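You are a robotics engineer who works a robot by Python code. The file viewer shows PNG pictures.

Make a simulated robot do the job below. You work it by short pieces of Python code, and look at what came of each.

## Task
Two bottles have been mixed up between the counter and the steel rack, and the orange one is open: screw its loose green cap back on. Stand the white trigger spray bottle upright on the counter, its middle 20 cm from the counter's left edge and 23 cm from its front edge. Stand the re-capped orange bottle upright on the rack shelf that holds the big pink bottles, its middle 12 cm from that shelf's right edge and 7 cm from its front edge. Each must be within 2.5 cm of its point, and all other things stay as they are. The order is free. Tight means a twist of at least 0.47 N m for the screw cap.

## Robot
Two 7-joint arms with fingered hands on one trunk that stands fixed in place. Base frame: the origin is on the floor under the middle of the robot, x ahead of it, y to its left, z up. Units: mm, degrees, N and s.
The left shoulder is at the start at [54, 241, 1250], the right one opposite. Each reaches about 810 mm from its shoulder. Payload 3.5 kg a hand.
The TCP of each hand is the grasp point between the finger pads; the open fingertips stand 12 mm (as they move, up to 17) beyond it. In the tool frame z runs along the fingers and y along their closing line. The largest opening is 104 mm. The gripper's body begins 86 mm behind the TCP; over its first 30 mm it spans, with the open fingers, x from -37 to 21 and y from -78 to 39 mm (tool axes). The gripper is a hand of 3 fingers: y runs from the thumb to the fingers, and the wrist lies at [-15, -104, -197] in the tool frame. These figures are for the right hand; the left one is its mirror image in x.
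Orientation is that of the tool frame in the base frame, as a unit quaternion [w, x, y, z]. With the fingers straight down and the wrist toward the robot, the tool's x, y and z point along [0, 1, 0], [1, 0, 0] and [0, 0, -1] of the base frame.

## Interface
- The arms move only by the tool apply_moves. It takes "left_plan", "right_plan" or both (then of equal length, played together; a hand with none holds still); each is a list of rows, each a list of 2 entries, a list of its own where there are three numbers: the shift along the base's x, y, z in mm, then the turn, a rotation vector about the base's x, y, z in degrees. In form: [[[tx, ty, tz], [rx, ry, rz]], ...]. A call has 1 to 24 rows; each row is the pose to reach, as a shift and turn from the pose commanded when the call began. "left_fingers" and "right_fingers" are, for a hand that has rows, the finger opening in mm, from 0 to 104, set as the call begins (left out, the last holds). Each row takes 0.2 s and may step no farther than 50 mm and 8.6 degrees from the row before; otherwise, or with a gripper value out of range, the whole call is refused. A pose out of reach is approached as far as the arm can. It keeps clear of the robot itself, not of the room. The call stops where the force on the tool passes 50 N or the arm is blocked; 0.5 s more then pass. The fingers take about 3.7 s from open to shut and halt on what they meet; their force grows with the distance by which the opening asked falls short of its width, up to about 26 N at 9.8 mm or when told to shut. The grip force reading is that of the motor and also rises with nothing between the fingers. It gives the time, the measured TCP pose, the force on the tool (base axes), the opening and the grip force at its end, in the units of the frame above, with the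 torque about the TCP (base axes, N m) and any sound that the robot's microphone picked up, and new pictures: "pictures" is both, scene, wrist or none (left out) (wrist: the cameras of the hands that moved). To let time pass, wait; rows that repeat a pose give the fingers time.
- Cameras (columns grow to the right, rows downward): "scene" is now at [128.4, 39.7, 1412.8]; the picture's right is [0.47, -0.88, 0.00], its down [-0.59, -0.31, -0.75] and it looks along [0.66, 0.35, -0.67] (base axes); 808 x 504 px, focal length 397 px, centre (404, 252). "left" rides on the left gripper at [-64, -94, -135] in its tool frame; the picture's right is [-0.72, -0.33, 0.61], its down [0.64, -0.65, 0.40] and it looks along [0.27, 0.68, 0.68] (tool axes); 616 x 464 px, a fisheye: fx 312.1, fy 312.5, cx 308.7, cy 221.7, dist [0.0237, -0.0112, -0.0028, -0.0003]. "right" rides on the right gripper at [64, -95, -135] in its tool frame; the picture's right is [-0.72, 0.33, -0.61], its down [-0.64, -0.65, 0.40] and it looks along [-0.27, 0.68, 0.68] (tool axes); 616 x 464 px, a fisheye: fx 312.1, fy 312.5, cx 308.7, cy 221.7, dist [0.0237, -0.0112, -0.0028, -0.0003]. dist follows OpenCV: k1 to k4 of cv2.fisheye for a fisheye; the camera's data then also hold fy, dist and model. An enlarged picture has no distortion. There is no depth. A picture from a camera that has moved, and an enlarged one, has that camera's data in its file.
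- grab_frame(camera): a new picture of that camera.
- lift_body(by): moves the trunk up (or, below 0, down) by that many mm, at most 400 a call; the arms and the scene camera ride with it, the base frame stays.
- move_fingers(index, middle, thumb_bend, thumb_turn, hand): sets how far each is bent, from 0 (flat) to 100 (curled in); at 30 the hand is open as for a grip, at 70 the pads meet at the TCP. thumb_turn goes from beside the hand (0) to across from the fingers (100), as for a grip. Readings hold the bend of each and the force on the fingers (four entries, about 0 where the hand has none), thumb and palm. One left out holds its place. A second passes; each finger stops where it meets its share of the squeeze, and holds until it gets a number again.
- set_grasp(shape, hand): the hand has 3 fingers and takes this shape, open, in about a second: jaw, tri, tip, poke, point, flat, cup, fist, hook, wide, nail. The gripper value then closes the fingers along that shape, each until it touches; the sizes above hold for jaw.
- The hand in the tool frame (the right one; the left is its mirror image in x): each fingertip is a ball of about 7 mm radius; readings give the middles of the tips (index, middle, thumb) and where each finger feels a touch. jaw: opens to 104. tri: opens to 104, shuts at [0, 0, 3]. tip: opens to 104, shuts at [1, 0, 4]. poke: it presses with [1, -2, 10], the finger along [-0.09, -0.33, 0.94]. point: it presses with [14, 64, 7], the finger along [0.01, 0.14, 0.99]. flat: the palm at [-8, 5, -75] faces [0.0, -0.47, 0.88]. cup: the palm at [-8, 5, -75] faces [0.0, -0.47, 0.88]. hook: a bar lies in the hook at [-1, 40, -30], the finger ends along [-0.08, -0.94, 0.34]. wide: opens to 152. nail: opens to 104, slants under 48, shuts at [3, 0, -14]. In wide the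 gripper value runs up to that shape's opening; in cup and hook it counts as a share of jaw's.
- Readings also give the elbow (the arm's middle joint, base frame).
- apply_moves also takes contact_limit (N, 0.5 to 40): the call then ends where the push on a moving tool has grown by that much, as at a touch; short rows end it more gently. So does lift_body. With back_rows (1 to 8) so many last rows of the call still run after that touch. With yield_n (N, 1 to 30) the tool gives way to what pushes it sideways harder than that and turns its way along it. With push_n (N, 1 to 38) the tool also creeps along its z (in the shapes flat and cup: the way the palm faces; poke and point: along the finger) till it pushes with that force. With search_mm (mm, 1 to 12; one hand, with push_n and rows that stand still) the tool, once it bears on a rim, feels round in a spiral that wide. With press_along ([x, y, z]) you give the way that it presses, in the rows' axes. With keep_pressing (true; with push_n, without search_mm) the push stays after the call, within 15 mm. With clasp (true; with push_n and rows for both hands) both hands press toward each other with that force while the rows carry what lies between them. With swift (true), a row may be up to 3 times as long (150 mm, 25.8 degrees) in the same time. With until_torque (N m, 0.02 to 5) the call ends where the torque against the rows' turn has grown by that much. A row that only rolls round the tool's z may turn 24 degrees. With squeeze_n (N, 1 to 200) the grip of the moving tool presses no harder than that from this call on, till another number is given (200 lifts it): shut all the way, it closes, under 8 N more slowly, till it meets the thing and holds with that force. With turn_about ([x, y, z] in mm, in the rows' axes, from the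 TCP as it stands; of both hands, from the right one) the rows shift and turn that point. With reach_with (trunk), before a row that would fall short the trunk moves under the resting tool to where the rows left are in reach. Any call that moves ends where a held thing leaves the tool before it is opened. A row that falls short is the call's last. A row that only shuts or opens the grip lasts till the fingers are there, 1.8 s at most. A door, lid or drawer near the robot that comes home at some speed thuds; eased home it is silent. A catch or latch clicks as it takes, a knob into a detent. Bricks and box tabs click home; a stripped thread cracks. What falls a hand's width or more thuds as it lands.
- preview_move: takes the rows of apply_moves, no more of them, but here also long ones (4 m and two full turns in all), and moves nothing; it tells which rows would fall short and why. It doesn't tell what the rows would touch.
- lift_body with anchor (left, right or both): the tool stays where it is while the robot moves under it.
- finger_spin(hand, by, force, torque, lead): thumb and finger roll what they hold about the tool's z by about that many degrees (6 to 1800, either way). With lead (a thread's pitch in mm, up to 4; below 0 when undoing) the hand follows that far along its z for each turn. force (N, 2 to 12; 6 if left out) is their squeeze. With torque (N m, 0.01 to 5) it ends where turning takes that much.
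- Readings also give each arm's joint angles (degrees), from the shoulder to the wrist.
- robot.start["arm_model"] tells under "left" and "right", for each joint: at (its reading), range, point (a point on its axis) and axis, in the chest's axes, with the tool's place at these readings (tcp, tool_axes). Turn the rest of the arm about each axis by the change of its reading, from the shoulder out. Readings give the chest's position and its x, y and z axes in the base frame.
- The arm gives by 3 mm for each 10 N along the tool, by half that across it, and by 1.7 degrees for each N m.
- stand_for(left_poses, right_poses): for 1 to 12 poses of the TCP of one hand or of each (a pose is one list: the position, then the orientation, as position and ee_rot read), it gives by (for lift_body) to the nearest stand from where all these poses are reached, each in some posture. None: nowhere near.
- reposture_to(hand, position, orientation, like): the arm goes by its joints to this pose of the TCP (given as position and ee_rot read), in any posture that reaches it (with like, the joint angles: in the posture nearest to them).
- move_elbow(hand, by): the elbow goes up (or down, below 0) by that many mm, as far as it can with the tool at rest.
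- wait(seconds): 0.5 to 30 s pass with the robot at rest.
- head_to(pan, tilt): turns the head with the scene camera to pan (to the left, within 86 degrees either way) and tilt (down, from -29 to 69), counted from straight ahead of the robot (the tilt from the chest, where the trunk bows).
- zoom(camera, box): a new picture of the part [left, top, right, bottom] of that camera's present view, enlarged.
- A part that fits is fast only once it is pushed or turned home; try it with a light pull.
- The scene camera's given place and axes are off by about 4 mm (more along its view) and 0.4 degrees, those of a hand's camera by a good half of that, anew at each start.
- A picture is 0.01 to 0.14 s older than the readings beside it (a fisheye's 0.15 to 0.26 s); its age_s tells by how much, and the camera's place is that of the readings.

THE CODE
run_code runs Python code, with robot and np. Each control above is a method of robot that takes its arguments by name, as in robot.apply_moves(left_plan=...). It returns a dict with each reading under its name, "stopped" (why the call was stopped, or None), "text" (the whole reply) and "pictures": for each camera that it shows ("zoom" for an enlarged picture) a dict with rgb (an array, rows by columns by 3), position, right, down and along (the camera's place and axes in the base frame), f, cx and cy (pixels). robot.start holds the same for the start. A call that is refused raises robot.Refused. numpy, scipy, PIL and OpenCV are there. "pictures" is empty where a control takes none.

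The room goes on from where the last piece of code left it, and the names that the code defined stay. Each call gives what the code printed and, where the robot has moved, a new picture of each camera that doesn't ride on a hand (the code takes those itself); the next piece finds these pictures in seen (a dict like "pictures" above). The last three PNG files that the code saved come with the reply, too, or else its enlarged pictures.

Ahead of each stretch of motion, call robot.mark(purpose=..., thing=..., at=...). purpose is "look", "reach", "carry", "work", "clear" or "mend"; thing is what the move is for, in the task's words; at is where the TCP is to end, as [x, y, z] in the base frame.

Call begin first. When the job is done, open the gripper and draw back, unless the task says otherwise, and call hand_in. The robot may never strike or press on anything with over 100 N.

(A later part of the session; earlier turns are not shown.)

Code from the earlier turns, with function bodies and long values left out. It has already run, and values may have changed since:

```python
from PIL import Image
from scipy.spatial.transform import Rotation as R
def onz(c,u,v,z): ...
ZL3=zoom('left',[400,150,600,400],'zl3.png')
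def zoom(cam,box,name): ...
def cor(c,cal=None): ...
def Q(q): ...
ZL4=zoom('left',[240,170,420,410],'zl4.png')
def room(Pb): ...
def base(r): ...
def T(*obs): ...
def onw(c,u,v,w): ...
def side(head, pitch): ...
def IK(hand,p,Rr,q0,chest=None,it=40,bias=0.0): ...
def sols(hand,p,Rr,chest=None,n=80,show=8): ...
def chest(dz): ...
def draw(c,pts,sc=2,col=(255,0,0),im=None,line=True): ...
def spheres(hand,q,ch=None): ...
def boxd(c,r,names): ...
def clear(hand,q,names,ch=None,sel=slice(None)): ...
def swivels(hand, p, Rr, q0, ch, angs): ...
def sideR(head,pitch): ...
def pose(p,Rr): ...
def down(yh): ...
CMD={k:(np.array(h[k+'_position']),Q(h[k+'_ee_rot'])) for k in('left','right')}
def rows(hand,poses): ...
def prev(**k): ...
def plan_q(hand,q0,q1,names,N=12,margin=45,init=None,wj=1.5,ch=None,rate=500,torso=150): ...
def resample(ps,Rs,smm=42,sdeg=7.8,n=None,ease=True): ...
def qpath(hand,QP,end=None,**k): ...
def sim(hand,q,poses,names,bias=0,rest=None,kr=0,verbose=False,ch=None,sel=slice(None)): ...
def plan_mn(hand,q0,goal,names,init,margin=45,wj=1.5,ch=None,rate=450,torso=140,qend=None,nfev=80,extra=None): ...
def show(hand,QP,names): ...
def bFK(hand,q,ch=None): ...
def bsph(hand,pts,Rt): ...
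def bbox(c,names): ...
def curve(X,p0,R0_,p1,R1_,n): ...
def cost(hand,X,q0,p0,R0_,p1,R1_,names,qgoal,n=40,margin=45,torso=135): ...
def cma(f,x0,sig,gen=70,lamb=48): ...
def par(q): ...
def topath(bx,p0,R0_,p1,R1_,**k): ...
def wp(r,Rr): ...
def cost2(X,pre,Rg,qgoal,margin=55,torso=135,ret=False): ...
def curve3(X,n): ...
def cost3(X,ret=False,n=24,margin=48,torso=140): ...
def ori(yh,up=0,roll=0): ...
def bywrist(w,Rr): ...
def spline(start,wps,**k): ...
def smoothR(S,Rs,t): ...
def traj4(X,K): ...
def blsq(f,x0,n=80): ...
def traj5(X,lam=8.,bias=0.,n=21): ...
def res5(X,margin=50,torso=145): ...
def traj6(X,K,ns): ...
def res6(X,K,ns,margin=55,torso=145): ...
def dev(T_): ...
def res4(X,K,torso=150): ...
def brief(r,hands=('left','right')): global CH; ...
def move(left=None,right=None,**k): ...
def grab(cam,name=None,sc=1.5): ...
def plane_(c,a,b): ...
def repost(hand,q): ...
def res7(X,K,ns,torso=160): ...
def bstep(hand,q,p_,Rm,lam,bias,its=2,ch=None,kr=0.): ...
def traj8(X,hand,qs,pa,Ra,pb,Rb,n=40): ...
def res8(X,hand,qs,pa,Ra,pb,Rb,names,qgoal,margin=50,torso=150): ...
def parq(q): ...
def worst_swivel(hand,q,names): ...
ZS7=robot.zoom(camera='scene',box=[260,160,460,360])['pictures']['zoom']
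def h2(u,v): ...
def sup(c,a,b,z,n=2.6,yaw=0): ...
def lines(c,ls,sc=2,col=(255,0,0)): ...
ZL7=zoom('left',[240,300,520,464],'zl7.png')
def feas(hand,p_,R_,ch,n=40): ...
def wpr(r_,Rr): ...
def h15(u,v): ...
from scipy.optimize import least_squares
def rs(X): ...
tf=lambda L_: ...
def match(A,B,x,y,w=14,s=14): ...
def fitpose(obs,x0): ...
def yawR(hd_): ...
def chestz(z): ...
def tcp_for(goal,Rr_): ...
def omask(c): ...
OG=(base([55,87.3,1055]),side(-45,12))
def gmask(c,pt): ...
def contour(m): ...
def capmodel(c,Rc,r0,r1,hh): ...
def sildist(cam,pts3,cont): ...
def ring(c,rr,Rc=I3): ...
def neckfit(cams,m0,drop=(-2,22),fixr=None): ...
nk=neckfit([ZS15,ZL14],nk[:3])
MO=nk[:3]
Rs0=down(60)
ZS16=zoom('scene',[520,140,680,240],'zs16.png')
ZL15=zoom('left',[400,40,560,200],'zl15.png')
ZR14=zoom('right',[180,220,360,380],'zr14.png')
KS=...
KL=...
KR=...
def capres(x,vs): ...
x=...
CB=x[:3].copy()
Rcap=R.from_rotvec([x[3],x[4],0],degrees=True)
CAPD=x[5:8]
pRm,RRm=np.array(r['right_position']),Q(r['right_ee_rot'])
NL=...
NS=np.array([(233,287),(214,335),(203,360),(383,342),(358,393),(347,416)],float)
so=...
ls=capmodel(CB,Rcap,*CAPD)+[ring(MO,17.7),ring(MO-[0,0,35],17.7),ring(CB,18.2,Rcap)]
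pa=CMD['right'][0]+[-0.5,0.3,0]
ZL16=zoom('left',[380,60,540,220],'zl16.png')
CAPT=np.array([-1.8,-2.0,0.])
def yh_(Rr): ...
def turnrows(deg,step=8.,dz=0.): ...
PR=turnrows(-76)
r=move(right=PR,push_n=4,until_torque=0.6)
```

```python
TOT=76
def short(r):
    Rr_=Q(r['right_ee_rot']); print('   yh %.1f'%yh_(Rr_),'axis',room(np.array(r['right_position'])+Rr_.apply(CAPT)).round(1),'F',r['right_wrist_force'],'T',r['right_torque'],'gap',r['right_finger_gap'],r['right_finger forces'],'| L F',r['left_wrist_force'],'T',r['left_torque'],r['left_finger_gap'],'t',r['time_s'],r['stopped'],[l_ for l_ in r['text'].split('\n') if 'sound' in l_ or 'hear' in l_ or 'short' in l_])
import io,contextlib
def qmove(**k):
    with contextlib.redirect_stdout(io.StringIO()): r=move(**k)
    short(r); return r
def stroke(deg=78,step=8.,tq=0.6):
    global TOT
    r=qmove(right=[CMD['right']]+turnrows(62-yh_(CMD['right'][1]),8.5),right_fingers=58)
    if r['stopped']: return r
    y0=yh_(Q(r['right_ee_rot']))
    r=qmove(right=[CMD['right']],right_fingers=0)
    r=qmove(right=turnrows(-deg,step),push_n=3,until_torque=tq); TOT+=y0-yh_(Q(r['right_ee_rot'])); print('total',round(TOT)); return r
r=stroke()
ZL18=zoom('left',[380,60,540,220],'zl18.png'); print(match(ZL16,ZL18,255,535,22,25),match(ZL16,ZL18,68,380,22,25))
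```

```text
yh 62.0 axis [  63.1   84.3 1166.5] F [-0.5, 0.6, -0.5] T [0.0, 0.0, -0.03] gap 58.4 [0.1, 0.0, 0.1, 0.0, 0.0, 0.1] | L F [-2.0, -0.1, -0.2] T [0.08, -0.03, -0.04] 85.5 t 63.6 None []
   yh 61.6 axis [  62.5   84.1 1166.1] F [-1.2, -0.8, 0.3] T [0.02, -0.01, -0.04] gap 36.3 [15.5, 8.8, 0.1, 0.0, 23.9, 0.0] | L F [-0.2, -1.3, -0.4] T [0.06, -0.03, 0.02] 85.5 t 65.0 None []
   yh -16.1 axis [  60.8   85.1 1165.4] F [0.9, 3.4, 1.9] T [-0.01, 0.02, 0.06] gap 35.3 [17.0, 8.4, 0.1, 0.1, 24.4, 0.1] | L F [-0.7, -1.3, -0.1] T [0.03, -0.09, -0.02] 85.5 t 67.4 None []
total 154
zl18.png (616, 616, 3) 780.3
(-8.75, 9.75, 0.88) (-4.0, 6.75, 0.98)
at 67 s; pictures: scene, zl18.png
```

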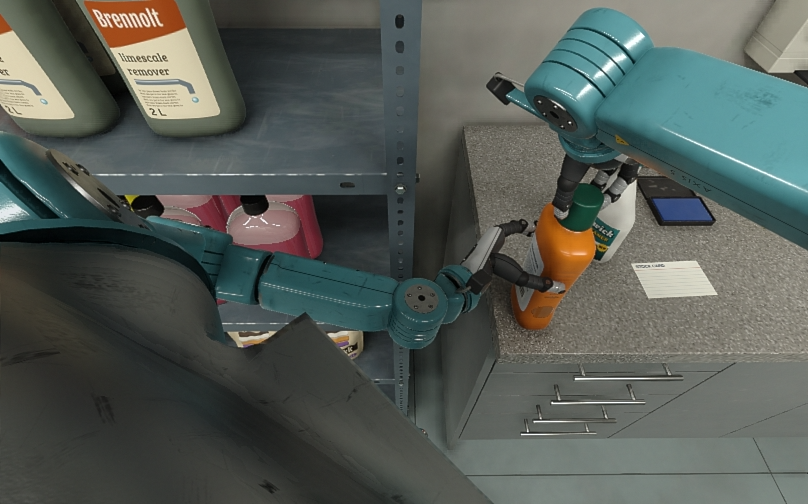

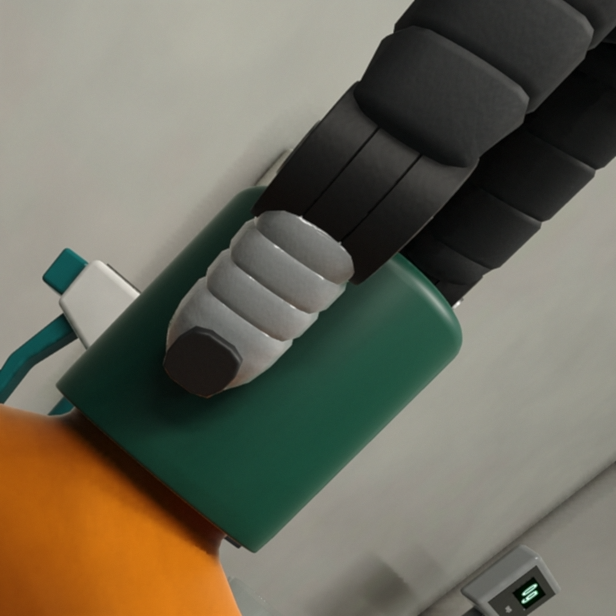

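```python
def back_rows(yh1=62):
    p_,R_=CMD['right']; c0_=p_+R_.apply(CAPT); c1=base([60.3,87.3,1170.3-0.0105*TOT]); d=yh1-yh_(R_); n=int(np.ceil(d/8.4)); rv=(down(yh1)*R_.inv()).as_rotvec(); out=[]
    for i in range(1,n+1):
        Rn=R.from_rotvec(rv*i/n)*R_; out.append((c0_+(c1-c0_)*i/n-Rn.apply(CAPT),Rn))
    return out
def stroke(deg=78,step=8.,tq=0.6):
    global TOT
    r=qmove(right=[CMD['right']]+back_rows(),right_fingers=56)
    if r['stopped']: return r
    y0=yh_(Q(r['right_ee_rot']))
    r=qmove(right=[CMD['right']],right_fingers=0)
    r=qmove(right=turnrows(-deg,step),push_n=3,until_torque=tq); TOT+=y0-yh_(Q(r['right_ee_rot'])); print('total',round(TOT)); return r
for k in range(2):
    r=stroke()
    if r['stopped'] or r['right_torque'][2]>0.2: break
ZL18=zoom('left',[380,60,540,220],'zl18.png'); print(match(ZL16,ZL18,68,380,22,25))
```

```text
yh 62.1 axis [  61.5   87.5 1165.3] F [-0.2, 0.6, -0.2] T [0.02, 0.01, 0.03] gap 55.9 [0.0, 0.0, 0.0, 0.1, 0.0, 0.1] | L F [-1.0, -0.7, 0.6] T [0.02, -0.02, -0.01] 85.5 t 70.9 None []
   yh 62.0 axis [  61.1   87.5 1165.2] F [-0.6, 0.6, 1.3] T [-0.03, 0.02, -0.03] gap 36.4 [13.0, 7.5, 0.0, 0.1, 19.1, 0.0] | L F [-0.9, 0.1, 0.4] T [0.04, -0.02, 0.02] 85.5 t 72.6 None []
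   yh -16.3 axis [  61.9   89.3 1163.9] F [3.2, 1.2, 1.8] T [-0.03, -0.01, 0.04] gap 33.2 [17.3, 9.9, 0.0, 0.1, 23.6, 0.0] | L F [-2.1, 0.0, -0.9] T [0.01, -0.05, -0.07] 85.5 t 75.1 None []
total 232
   yh 62.1 axis [  59.3   85.7 1166.7] F [-0.1, 0.2, -0.2] T [-0.02, 0.01, 0.0] gap 55.9 [0.0, 0.0, 0.0, 0.1, 0.1, 0.1] | L F [-0.2, -0.6, 0.5] T [0.0, -0.01, -0.02] 85.5 t 78.6 None []
   yh 62.5 axis [  59.6   86.9 1167.3] F [0.3, 2.1, 0.9] T [-0.01, 0.01, 0.01] gap 35.1 [10.9, 8.1, 0.0, 0.0, 17.6, 0.1] | L F [0.8, -1.5, -0.7] T [0.04, -0.04, 0.02] 85.5 t 80.2 None []
   yh -15.8 axis [  60.5   87.3 1167.3] F [3.2, 3.0, 2.8] T [0.02, -0.02, 0.07] gap 33.5 [16.4, 10.4, 0.0, 0.0, 24.1, 0.0] | L F [-2.9, -3.3, 0.9] T [0.07, -0.08, -0.02] 85.6 t 82.7 None []
total 310
zl18.png (616, 616, 3) 780.3
(-8.75, 16.75, 0.93)
at 83 s; pictures: scene, zl18.png
```

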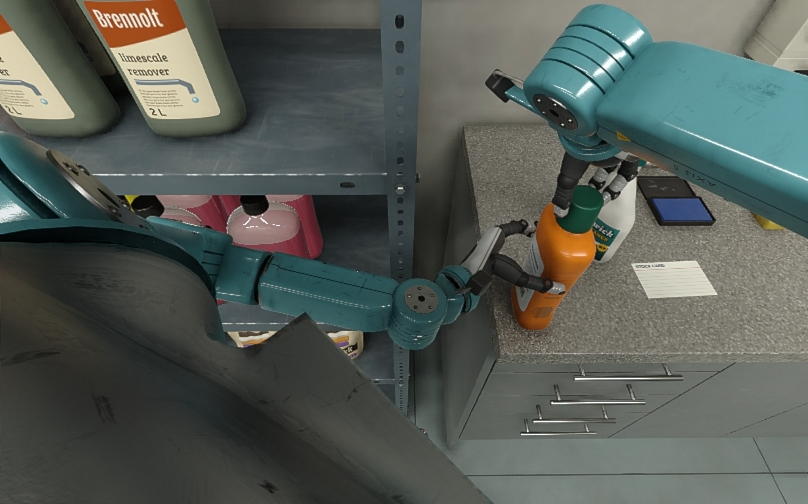

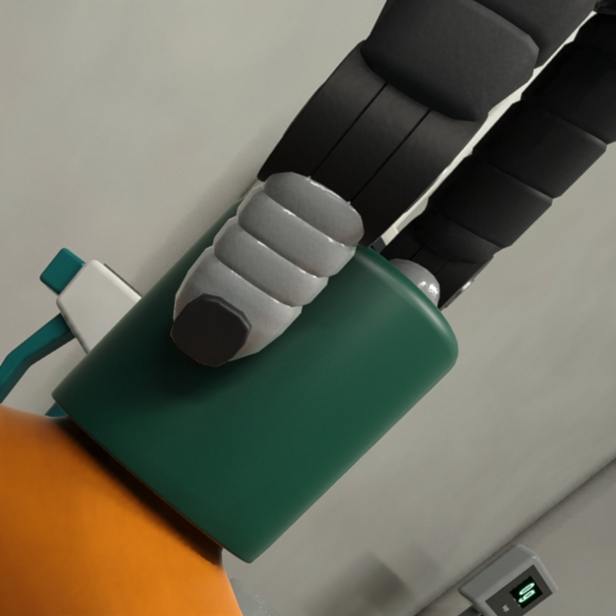

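```python
r=stroke(step=6.5)
ZL19=zoom('left',[380,60,540,220],'zl19.png'); print(match(ZL16,ZL19,68,380,22,30))
```

```text
yh 62.3 axis [  60.3   87.  1165.7] F [-0.1, 0.6, 0.0] T [0.01, -0.02, 0.0] gap 55.9 [0.0, 0.1, 0.0, 0.0, 0.0, 0.0] | L F [0.0, -0.3, -0.2] T [0.01, -0.07, 0.01] 85.2 t 87.2 None []
   yh 62.2 axis [  57.9   86.5 1165.9] F [-0.2, 1.1, 1.0] T [0.0, 0.03, 0.0] gap 35.8 [10.4, 7.4, 0.0, 0.0, 17.3, 0.1] | L F [0.2, -0.5, 0.3] T [0.03, -0.02, -0.02] 85.2 t 88.8 None []
   yh -15.5 axis [  60.    88.3 1165.2] F [2.4, 2.3, 3.0] T [-0.01, -0.01, 0.05] gap 33.5 [14.6, 9.8, 0.0, 0.0, 23.5, 0.0] | L F [-1.1, -3.5, 0.4] T [0.06, -0.11, -0.06] 85.2 t 91.6 None []
total 388
zl19.png (616, 616, 3) 780.3
(-13.5, 19.5, 0.95)
at 92 s; pictures: scene, zl19.png
```

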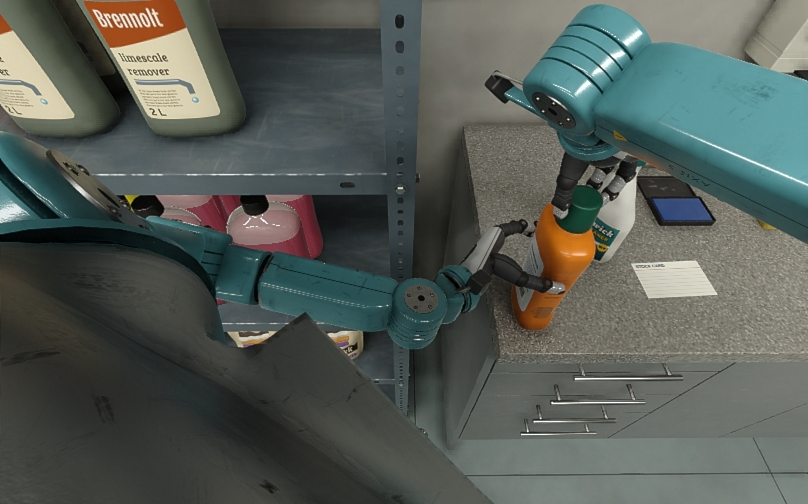

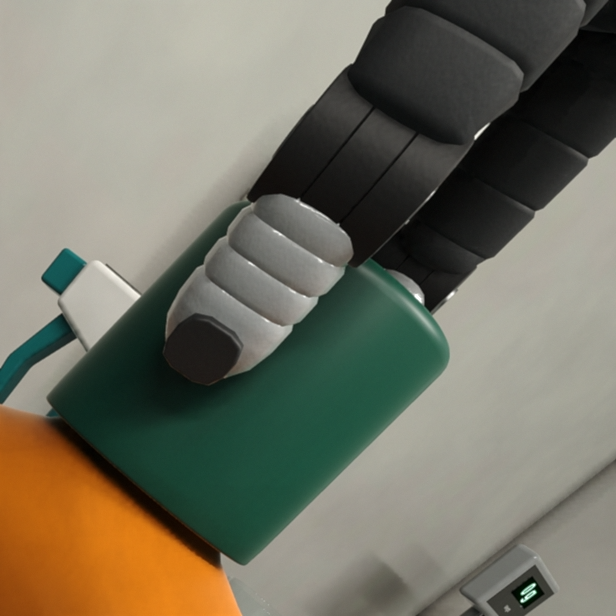

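```python
r=stroke(step=6.)
ZL20=zoom('left',[380,60,540,220],'zl20.png'); print(match(ZL16,ZL20,68,380,22,35)); print(r['text'])
```

```text
yh 61.5 axis [  59.    86.4 1164.4] F [-0.7, 0.2, -0.4] T [0.04, 0.0, 0.03] gap 56.3 [0.1, 0.0, 0.0, 0.0, 0.0, 0.0] | L F [-0.4, 1.1, -0.8] T [0.04, -0.03, -0.1] 86.2 t 96.0 None []
   yh 61.5 axis [  58.3   86.4 1164. ] F [-0.5, 1.9, 0.0] T [0.02, -0.01, 0.02] gap 36.8 [9.7, 7.3, 0.0, 0.1, 15.2, 0.0] | L F [0.4, -0.4, -1.0] T [0.0, -0.05, -0.02] 86.2 t 97.6 None []
   yh -2.7 axis [  59.    87.3 1164.6] F [2.0, 2.2, 0.3] T [0.03, -0.01, 0.53] gap 32.7 [17.0, 9.6, 0.0, 0.0, 20.9, 0.0] | L F [-0.6, 0.3, -0.5] T [0.08, -0.07, -0.52] 86.1 t 101.0 stopped in row 12 (right hand): the torque grew by the amount asked; the commanded pose is now the measured one []
total 452
zl20.png (616, 616, 3) 780.3
(-32.0, 27.25, 0.89)
time_s: 101.0
left_position: [477.2, 143.1, 1054.5]
left_ee_rot: [0.58, 0.309, 0.711, -0.249]
left_wrist_force: [-0.6, 0.3, -0.5]
left_torque: [0.08, -0.07, -0.52]
left_finger_gap: 86.1
left_finger_force: 26.4
left_shape: jaw
left_bend: [37.0, 37.0, 41.0, 98.0]
left_finger forces: [16.8, 8.1, 0.0, 0.0, 26.5, 0.1]
left_fingertips: [[-6.2, 50.5, 3.9], [11.1, 48.4, 3.7], [0.5, -50.6, 3.7]]
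left_touch: [[-6.0, 45.2, 4.3], [10.8, 45.3, 5.6], [0.4, -47.2, 3.1]]
left_joint angles: [14.3, 43.0, -56.7, 110.1, 127.3, 45.2, -3.0]
left_elbow: [97.6, 428.1, 1147.9]
right_position: [483.0, 145.3, 1164.6]
right_ee_rot: [0.001, 0.723, 0.69, 0.002]
right_wrist_force: [2.0, 2.2, 0.3]
right_torque: [0.03, -0.01, 0.53]
right_finger_gap: 32.7
right_finger_force: 25.6
right_shape: jaw
right_bend: [60.0, 56.0, 58.0, 100.0]
right_finger forces: [17.0, 9.6, 0.0, 0.0, 20.9, 0.0]
right_fingertips: [[7.0, 21.0, 4.0], [-11.5, 25.0, 4.6], [-2.6, -29.1, 3.0]]
right_touch: [[4.8, 18.1, 3.7], [-11.0, 21.3, 4.1], [-3.0, -24.6, 3.1]]
right_joint angles: [93.2, -14.4, -95.3, 68.9, -124.0, 83.5, -90.3]
right_elbow: [314.6, -137.1, 1385.1]
right joints allow a turn about the tool's z of: [20.0, -60.0]
trunk travel left (down, up): [-473.0, 281.0]
chest position: [12.2, -0.4, 1378.3]
chest axes: [[0.9995, 0.0, -0.031], [0.0, 1.0, 0.0001], [0.031, -0.0001, 0.9995]]
head pan, tilt: [44.9, 52.0]
stopped in row 12 (right hand): the torque grew by the amount asked; the commanded pose is now the measured one
at 101 s; pictures: scene, zl20.png
```

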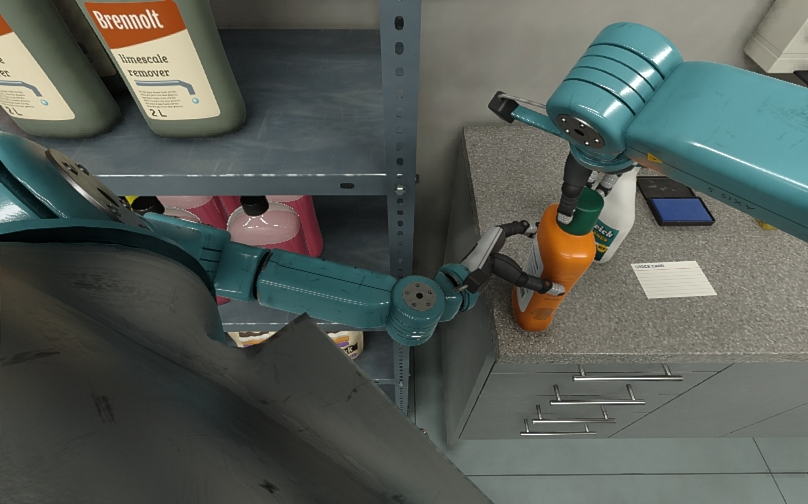

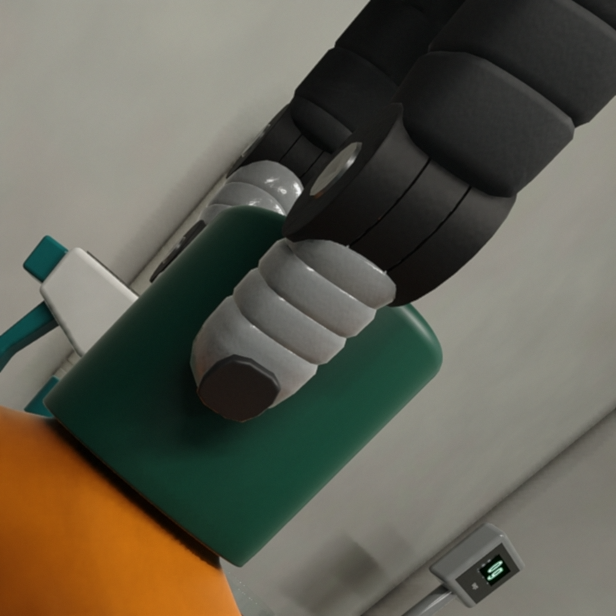

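```python
r=qmove(right=turnrows(-7.5,1.5),until_torque=0.2)
print({k:v for k,v in r.items() if 'torque' in k or 'sound' in k})
```

```text
yh -7.5 axis [  58.7   87.5 1164.4] F [1.4, 0.9, -1.0] T [-0.02, -0.06, 0.63] gap 32.2 [17.2, 10.0, 0.0, 0.0, 21.1, 0.1] | L F [0.1, 0.9, 0.6] T [0.02, -0.02, -0.63] 85.5 t 103.0 stopped in row 5 (right hand): the torque grew by the amount asked; the commanded pose is now the measured one []
{'left_torque': [0.02, -0.02, -0.63], 'right_torque': [-0.02, -0.06, 0.63]}
at 103 s; pictures: scene
```

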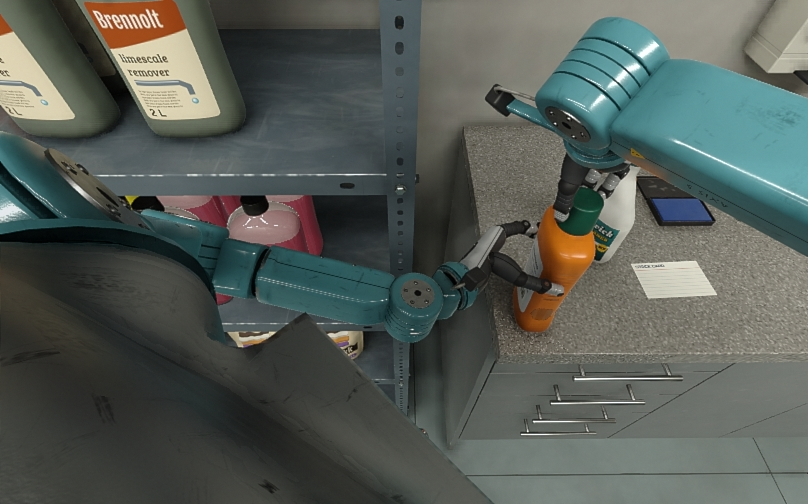

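```python
p_,R_=CMD['right']; park=(base([150,-30,1265]),down(5))
PR=[CMD['right']]+spline(CMD['right'],[(p_+[0,0,55],R_),park],smm=32)
print(prev(right=PR))
robot.mark(purpose="clear",thing="green cap",at=[float(x) for x in park[0].round()])
r=move(right=PR,right_fingers=72); brief(r,['left'])
print('right edge',[room(onz(cor(ZL7),u,v,745)).round(1) for u,v in[(398,390),(458,313)]],[room(onz(cor(c),u,v,1163.6)).round(1) for c,u,v in[(ZL3,0,143),(ZL4,260,104)]],'post',onw(ZS7,541,150,143),onw(ZS7,472,150,143))
ZS19=zoom('scene',[470,160,670,345],'zs19.png'); L11=grab('left','l11.png')
GO=base([-264,215,745]); Ro=side(38,12); PLACE=GO+[0,0,141]-Ro.apply([0,0,4.0])
PL=[(OG[0]+[0,0,7],OG[1])]+spline((OG[0]+[0,0,7],OG[1]),[(base([48,78,1078]),side(-44.5,12)),(base([-35,20,1078]),side(-33,12)),(base([-135,12,1020]),side(-8,12)),(base([-235,55,935]),side(24,12)),(base([-268,125,910]),side(36,12)),(PLACE+[0,0,18],Ro)],n=23)
print(np.linalg.norm(np.diff([p for p,_ in PL],axis=0),axis=1).round())
sim('left',np.array(r['left_joint angles']),PL+[(PLACE,Ro)],['post','sh1','sh2','pink','pink2','counter'],bias=4.5,verbose=True)
ob=OG[1].inv().apply(np.vstack([sup((59,87),29,b,z,3.5) for b,z in((46,914),(46,1000),(52,1120))]+[sup((59,87),23,23,1184,2)])-OG[0])
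print([int(boxd(p+Rr_.apply(ob),np.zeros(len(ob)),['post','sh1','sh2','pink','pink2','counter']).min()) for p,Rr_ in PL])
print(prev(left=PL))
```

```text
every row is in reach
t 106.5 stopped None chest [12.0, -0.3, 1378.2] [0.0309, 0.0, 0.9995]
  >> left_touch: [[-5.0, 46.2, 3.9], [10.7, 45.2, 5.4], [0.1, -47.1, 2.9]]
  >> right joints allow a turn about the tool's z of: [110.0, -60.0]
right room [ 151.4  -31.4 1264. ] err [-0. -2. -1.] [ 0.1 -0.1 -1. ] F [0.6, 1.6, 0.1] T [0.01, 0.02, 0.01] gap 71.3 0.1 [0.1, 0.1, 0.0, 0.0, 0.1, 0.0]
   q [102.2, 17.4, -85.6, 105.0, -115.3, 90.3, -97.2] elbow [ 262. -338. 1434.]
t 106.5 stopped None chest [12.0, -0.3, 1378.2] [0.0309, 0.0, 0.9995]
  >> left_touch: [[-5.0, 46.2, 3.9], [10.7, 45.2, 5.4], [0.1, -47.1, 2.9]]
  >> right joints allow a turn about the tool's z of: [110.0, -60.0]
left room [  55.7   83.9 1055.6] err [-1.9 -2.9  0.6] [-0.1 -0.4 -2.1] F [0.7, 0.0, 0.8] T [0.01, 0.01, -0.04] gap 85.4 25.8 [17.7, 8.1, 0.0, 0.1, 25.9, 0.0]
   q [14.3, 43.0, -56.7, 110.1, 127.2, 44.9, -3.0] elbow [-413.   15. 1151.]
right edge [array([-149.8,  348.7,  745. ]), array([-153.8,  507.8,  745. ])] [array([-143. ,  223.2, 1163.6]), array([-143.7,  330.3, 1163.6])] post [-139.869  143.    1072.835] [-180.941  143.    1072.855]
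zs19.png (504, 808, 3) 1082.4
[14. 26. 27. 27. 27. 26. 24. 24. 23. 22. 22. 22. 22. 22. 22. 23. 25. 27. 27. 27. 27. 27. 14.]
0 [ 14.  43. -56. 112. 130.  48.  -6.] tcp [  55.   87. 1062.] elb [-412.   16. 1149.] (67, 'elbow', 'sh2') 0
1 [ 14.  44. -56. 115. 131.  50.  -8.] tcp [  51.   82. 1074.] elb [-416.   17. 1152.] (66, 'elbow', 'sh2') 0
2 [ 10.  44. -56. 120. 129.  54.  -9.] tcp [  33.   63. 1078.] elb [-429.    8. 1150.] (75, 'elbow', 'sh2') 0
3 [  5.  44. -56. 124. 125.  59.  -9.] tcp [  13.   46. 1078.] elb [-442.   -6. 1146.] (73, 'knuckle', 'post') 0
4 [  0.  44. -57. 127. 120.  64.  -9.] tcp [ -10.   30. 1078.] elb [-455.  -22. 1143.] (68, 'knuckle', 'post') 0
5 [ -5.  43. -57. 129. 116.  69.  -9.] tcp [ -35.   20. 1078.] elb [-468.  -38. 1142.] (68, 'knuckle', 'post') 0
6 [ -9.  42. -56. 129. 111.  74.  -7.] tcp [ -60.   17. 1072.] elb [-479.  -54. 1140.] (65, 'fing1', 'post') 0
7 [-13.  40. -56. 128. 107.  78.  -5.] tcp [ -81.   15. 1061.] elb [-485.  -72. 1136.] (64, 'fing2', 'post') 0
8 [-16.  38. -55. 125. 103.  81.  -2.] tcp [-100.   13. 1047.] elb [-488.  -90. 1132.] (60, 'fing2', 'post') 0
9 [-19.  35. -54. 122. 101.  85.   0.] tcp [-118.   12. 1033.] elb [-489. -108. 1128.] (62, 'fing2', 'post') 0
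10 [-21.  32. -52. 118.  99.  87.   3.] tcp [-136.   12. 1019.] elb [-489. -126. 1125.] (66, 'fing2', 'post') 0
11 [-23.  30. -50. 115.  97.  90.   6.] tcp [-154.   14. 1006.] elb [-487. -141. 1122.] (68, 'fing2', 'post') 0
12 [-24.  27. -48. 111.  97.  92.   8.] tcp [-170.   18.  992.] elb [-483. -156. 1119.] (74, 'fing2', 'post') 0
13 [-25.  24. -45. 108.  97.  93.  11.] tcp [-186.   23.  978.] elb [-477. -168. 1115.] (81, 'fing2', 'post') 0
14 [-25.  21. -42. 104.  97.  94.  13.] tcp [-202.   31.  964.] elb [-470. -179. 1111.] (90, 'fing2', 'post') 0
15 [-25.  18. -38. 100.  98.  94.  16.] tcp [-217.   41.  950.] elb [-461. -188. 1107.] (100, 'fing2', 'post') 0
16 [-25.  16. -35.  96.  99.  94.  18.] tcp [-232.   52.  938.] elb [-450. -194. 1103.] (99, 'th3', 'post') 0
17 [-23.  14. -30.  93. 101.  94.  19.] tcp [-246.   68.  927.] elb [-438. -196. 1098.] (79, 'th3', 'post') 0
18 [-21.  12. -26.  89. 102.  93.  20.] tcp [-259.   91.  918.] elb [-426. -192. 1093.] (55, 'th3', 'post') 0
19 [-18.  11. -22.  86. 104.  91.  20.] tcp [-267.  116.  911.] elb [-414. -184. 1089.] (33, 'th3', 'post') 0
20 [-15.  11. -19.  83. 105.  89.  19.] tcp [-268.  143.  908.] elb [-403. -172. 1085.] (19, 'th3', 'post') 0
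21 [-12.  11. -16.  80. 106.  86.  19.] tcp [-267.  170.  906.] elb [-392. -159. 1082.] (18, 'th3', 'post') 0
22 [ -8.  11. -14.  76. 106.  83.  18.] tcp [-266.  198.  905.] elb [-380. -145. 1080.] (17, 'th3', 'post') 0
23 [ -7.  11. -12.  74. 106.  81.  18.] tcp [-264.  211.  905.] elb [-374. -139. 1079.] (20, 'th2', 'post') 0
24 [ -5.  10. -12.  68. 104.  80.  22.] tcp [-264.  211.  887.] elb [-362. -136. 1078.] (20, 'th2', 'post') 0
bias 4.5 kr 0 end [ -5.  10. -12.  68. 104.  80.  22.] elbow [-362. -136. 1078.] worst (17, 'th3', 'post', 22) err 0
[9, 20, 25, 25, 25, 24, 28, 41, 58, 74, 73, 73, 71, 69, 70, 70, 65, 55, 38, 29, 26, 24, 22, 22]
every row is in reach
at 106 s; pictures: scene, zs19.png, l11.png
```

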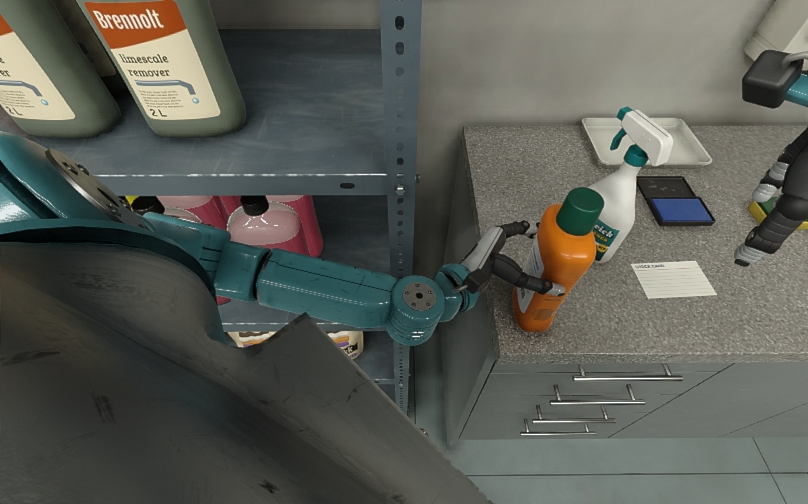

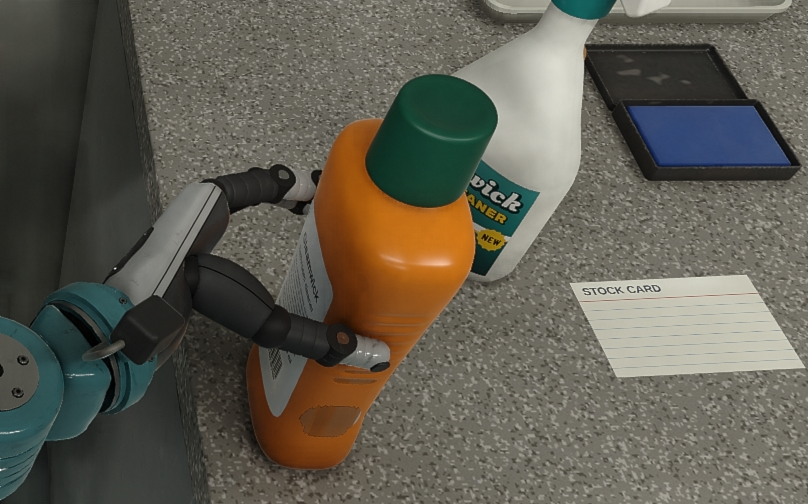

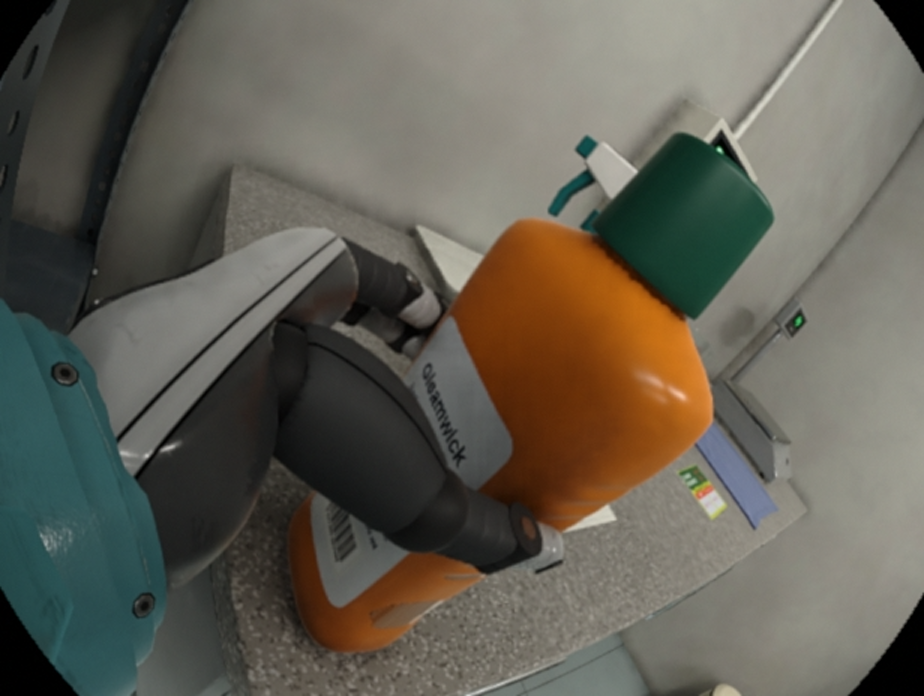

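```python
CMD['left']=(np.array(r['left_position']),Q(r['left_ee_rot'])); p_,R_=CMD['left']
GO=base([-265,215,745]); PLACE=GO+[0,0,141]-Ro.apply([0,0,5.0])
PL=[(p_+[0,0,7],R_)]+spline((p_+[0,0,7],R_),[(base([48,76,1078]),side(-45,12)),(base([-35,20,1078]),side(-33,12)),(base([-135,12,1020]),side(-8,12)),(base([-235,55,937]),side(24,12)),(base([-269,125,913]),side(36,12)),(PLACE+[0,0,19],Ro)],n=23)
t_=prev(left=PL); print(t_)
robot.mark(purpose="carry",thing="re-capped orange bottle",at=[float(x) for x in PLACE.round()])
r=move(left=PL)
L12=grab('left','l12.png'); ZS20=zoom('scene',[260,170,460,370],'zs20.png')
print(match(L11,L12,300,300,12,20),match(L11,L12,227,390,12,25),match(L11,L12,462,200,12,25))
```

```text
every row is in reach
t 111.7 stopped None chest [12.4, -0.1, 1379.4] [0.031, 0.0005, 0.9995]
  >> left_touch: [[-5.1, 47.1, 3.8], [12.2, 43.9, 4.7], [-0.2, -45.7, 1.7]]
  >> left joints allow a turn about the tool's z of: [220.0, -80.0]
left room [-265.5  210.9  906. ] err [ 0.6  0.5 -0. ] [-0.3  0.  -0.1] F [0.2, -0.5, -8.3] T [-0.07, 0.07, 0.01] gap 85.5 26.2 [18.6, 7.9, 0.0, 0.0, 26.7, 0.0]
   q [-4.5, 18.2, -23.1, 74.7, 116.3, 88.8, 20.6] elbow [-389. -108. 1086.]
zs20.png (504, 808, 3) 1001.2
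(-0.5, 0.25, 0.92) (-2.5, 0.25, 0.67) (-3.0, 0.5, 0.9)
at 112 s; pictures: scene, l12.png, zs20.png
```

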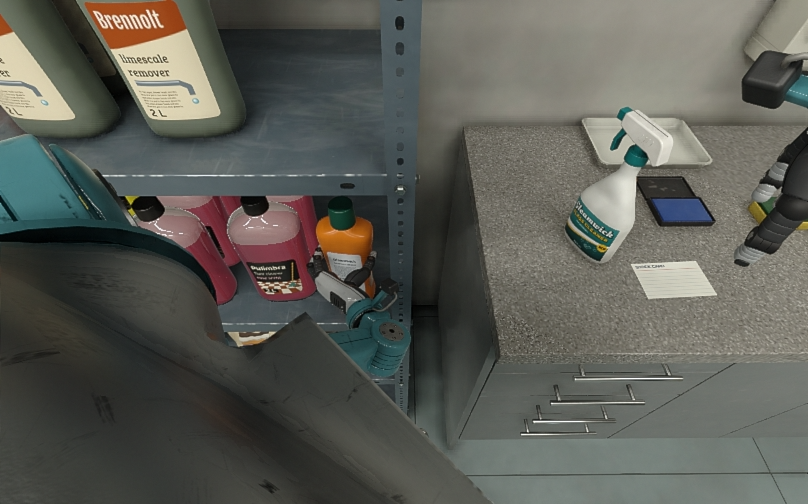

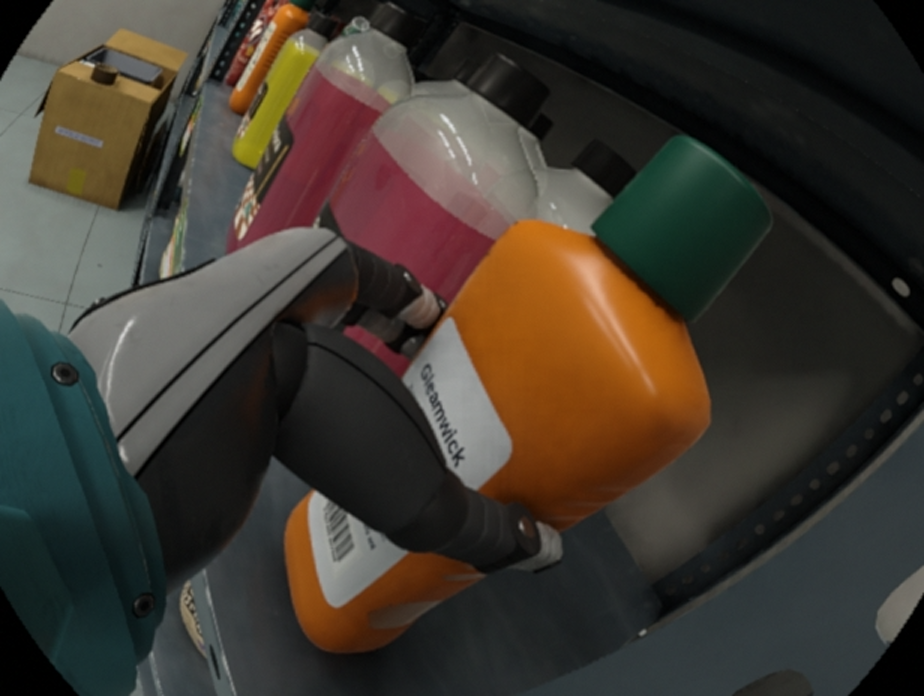

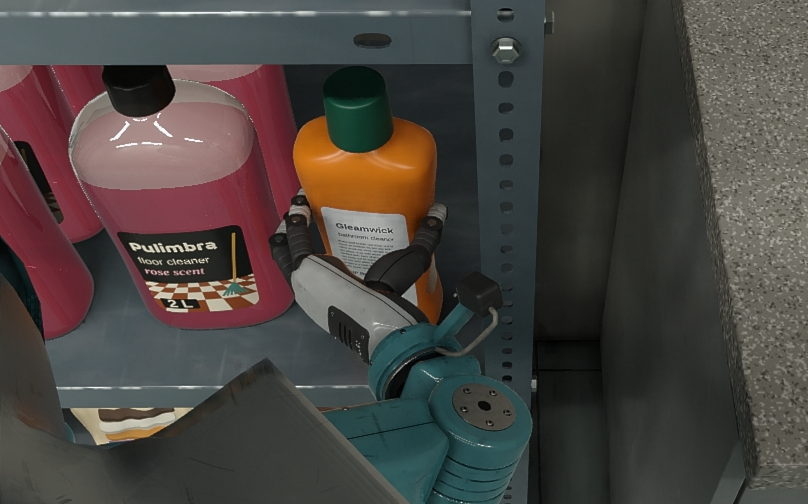

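```python
import inspect
print(room(CMD['left'][0]))
print(r['text'])
cs=grab('scene','s.png'); cl=grab('left','l.png')
```

```text
[-265.579  210.144  906.04 ]
time_s: 111.7
left_position: [340.0, 461.0, 906.0]
left_ee_rot: [0.595, -0.254, 0.736, 0.203]
left_wrist_force: [0.2, -0.5, -8.3]
left_torque: [-0.07, 0.07, 0.01]
left_finger_gap: 85.5
left_finger_force: 26.2
left_shape: jaw
left_bend: [37.0, 37.0, 42.0, 98.0]
left_finger forces: [18.6, 7.9, 0.0, 0.0, 26.7, 0.0]
left_fingertips: [[-4.6, 50.8, 4.2], [12.9, 50.0, 3.7], [0.5, -50.6, 3.7]]
left_touch: [[-5.1, 47.1, 3.8], [12.2, 43.9, 4.7], [-0.2, -45.7, 1.7]]
left_joint angles: [-4.5, 18.2, -23.1, 74.7, 116.3, 88.8, 20.6]
left_elbow: [26.2, 323.7, 1086.5]
right_position: [461.4, -3.7, 1264.4]
right_ee_rot: [0.0, 0.682, 0.731, 0.0]
right_wrist_force: [0.4, 0.0, -0.7]
right_torque: [-0.01, 0.01, -0.01]
right_finger_gap: 71.3
right_finger_force: 0.1
right_shape: jaw
right_bend: [42.0, 42.0, 43.0, 99.0]
right_finger forces: [0.0, 0.0, 0.0, 0.0, 0.0, 0.1]
right_fingertips: [[7.1, 42.9, 4.0], [-10.4, 42.5, 4.2], [-0.3, -45.1, 3.3]]
right_joint angles: [102.1, 17.4, -85.6, 104.9, -115.3, 90.2, -97.2]
right_elbow: [322.3, -300.6, 1433.8]
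left joints allow a turn about the tool's z of: [220.0, -80.0]
trunk travel left (down, up): [-473.0, 281.0]
chest position: [12.4, -0.1, 1379.4]
chest axes: [[0.9995, 0.0, -0.031], [0.0, 1.0, -0.0005], [0.031, 0.0005, 0.9995]]
head pan, tilt: [44.9, 52.0]
at 112 s; pictures: s.png, l.png
```

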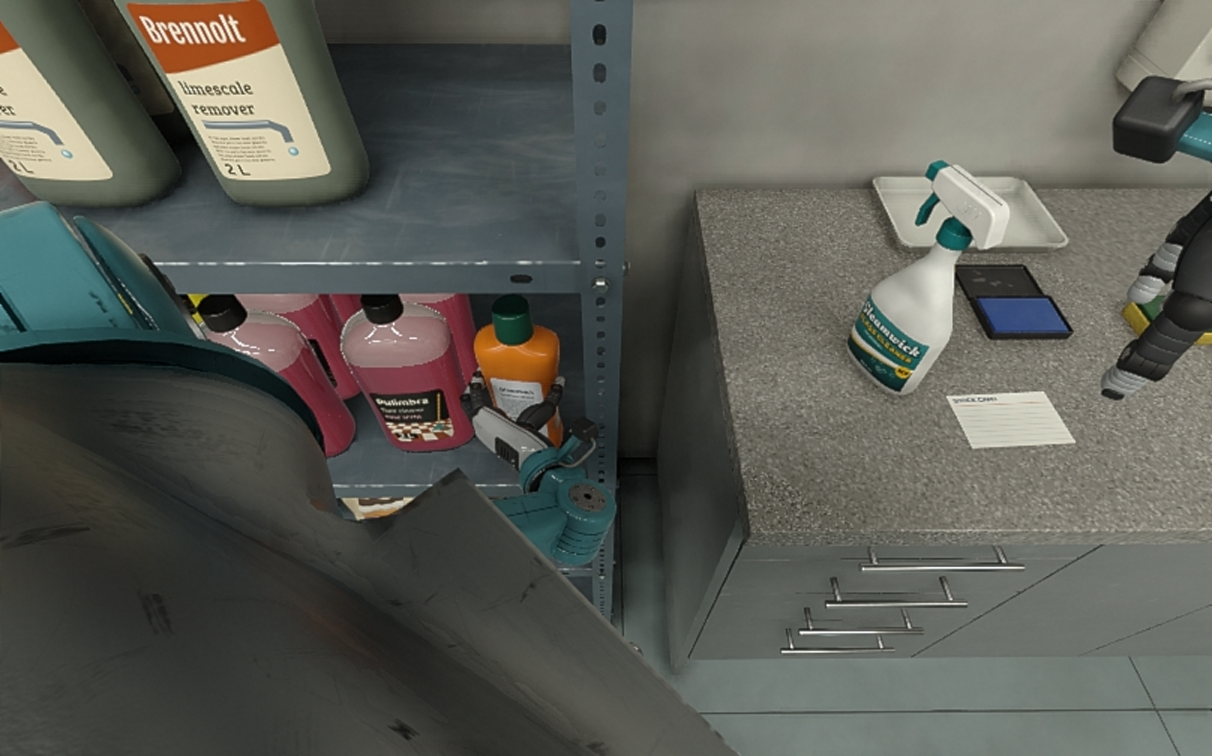

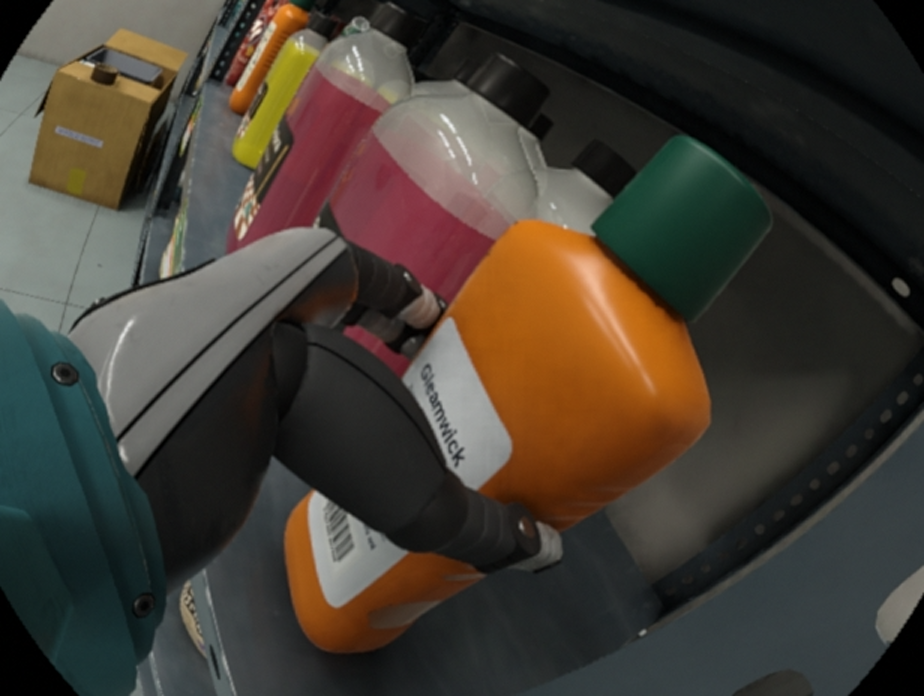

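```python
pa=CMD['left'][0].copy()
r=move(left=[(pa+[0,0,-d],Ro) for d in (5,10,14,16.5,18.5,20,21.5,23,24.5,26,27.5,29)],contact_limit=6)
print(r['text'])
cl=grab('left','l.png')
```

```text
t 114.2 stopped stopped in row 10 (left hand): the force on the tool changed by as much as was asked; the commanded pose now lies on the row's line, as far along as the tool got chest [12.2, -0.6, 1379.3] [0.0308, 0.0001, 0.9995]
  >> left_touch: [[-6.2, 47.0, 4.2], [12.8, 44.8, 4.0], [-1.2, -46.2, 2.1]]
  >> left joints allow a turn about the tool's z of: [220.0, -80.0]
  >> stopped in row 10 (left hand): the force on the tool changed by as much as was asked; the commanded pose now lies on the row's line, as far along as the tool got
left room [-265.5  208.1  884.8] err [-1.4 -1.5  7.8] [-0.2  0.1 -0.1] F [-0.4, -0.3, -4.6] T [0.05, 0.06, 0.01] gap 85.2 26.2 [17.9, 7.9, 0.0, 0.1, 26.2, 0.0]
   q [-2.6, 16.2, -23.5, 67.5, 115.0, 86.9, 24.9] elbow [-376. -110. 1084.]
time_s: 114.2
left_position: [338.0, 459.0, 884.8]
left_ee_rot: [0.594, -0.253, 0.736, 0.203]
left_wrist_force: [-0.4, -0.3, -4.6]
left_torque: [0.05, 0.06, 0.01]
left_finger_gap: 85.2
left_finger_force: 26.2
left_shape: jaw
left_bend: [37.0, 37.0, 42.0, 98.0]
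left_finger forces: [17.9, 7.9, 0.0, 0.1, 26.2, 0.0]
left_fingertips: [[-5.9, 51.7, 4.5], [12.9, 50.0, 3.7], [0.5, -50.6, 3.7]]
left_touch: [[-6.2, 47.0, 4.2], [12.8, 44.8, 4.0], [-1.2, -46.2, 2.1]]
left_joint angles: [-2.6, 16.2, -23.5, 67.5, 115.0, 86.9, 24.9]
left_elbow: [35.0, 313.3, 1083.8]
right_position: [462.4, -4.3, 1265.0]
right_ee_rot: [0.0, 0.682, 0.731, 0.001]
right_wrist_force: [0.4, 0.6, 0.9]
right_torque: [-0.02, 0.03, -0.02]
right_finger_gap: 71.3
right_finger_force: 0.0
right_shape: jaw
right_bend: [42.0, 42.0, 43.0, 99.0]
right_finger forces: [0.0, 0.0, 0.1, 0.1, 0.0, 0.0]
right_fingertips: [[7.1, 42.9, 4.0], [-10.4, 42.5, 4.2], [-0.3, -45.1, 3.3]]
right_joint angles: [102.1, 17.4, -85.6, 104.9, -115.3, 90.2, -97.2]
right_elbow: [322.3, -300.6, 1433.8]
left joints allow a turn about the tool's z of: [220.0, -80.0]
trunk travel left (down, up): [-473.0, 281.0]
chest position: [12.2, -0.6, 1379.3]
chest axes: [[0.9995, 0.0, -0.0308], [0.0, 1.0, -0.0001], [0.0308, 0.0001, 0.9995]]
head pan, tilt: [44.9, 52.0]
stopped in row 10 (left hand): the force on the tool changed by as much as was asked; the commanded pose now lies on the row's line, as far along as the tool got
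at 114 s; pictures: scene, l.png
```

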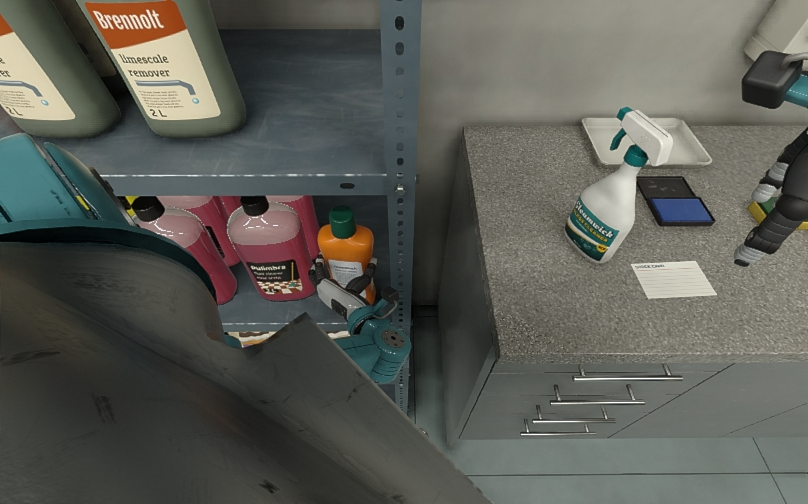

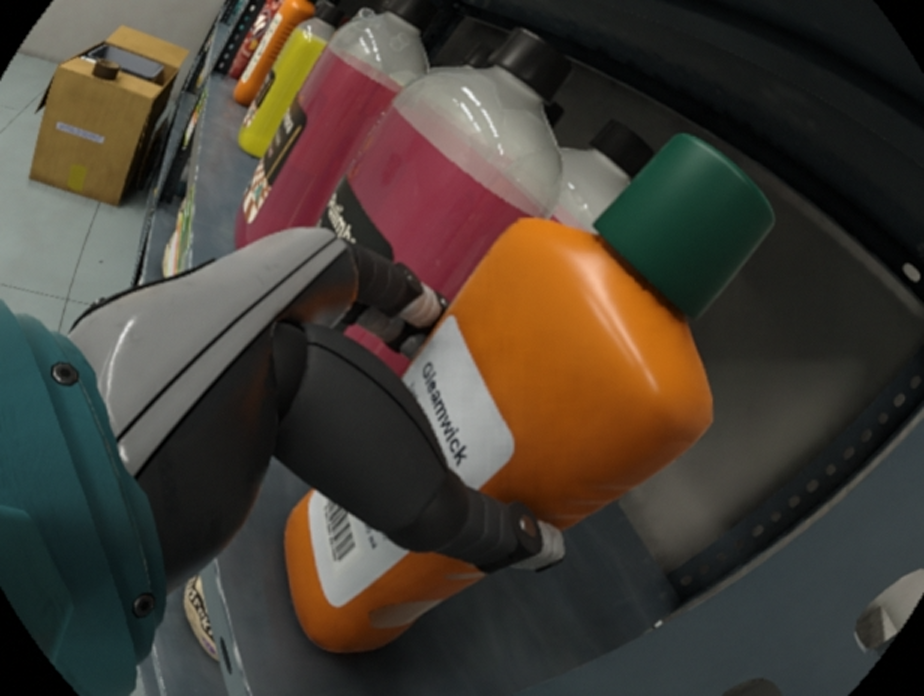

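```python
cs=grab('scene'); cl=grab('left','l.png',2)
zs=zoom('scene',[290,190,430,340],'zs.png')
```

```text
zs.png (504, 808, 3) 1334.9
at 114 s; pictures: l.png, zs.png
```

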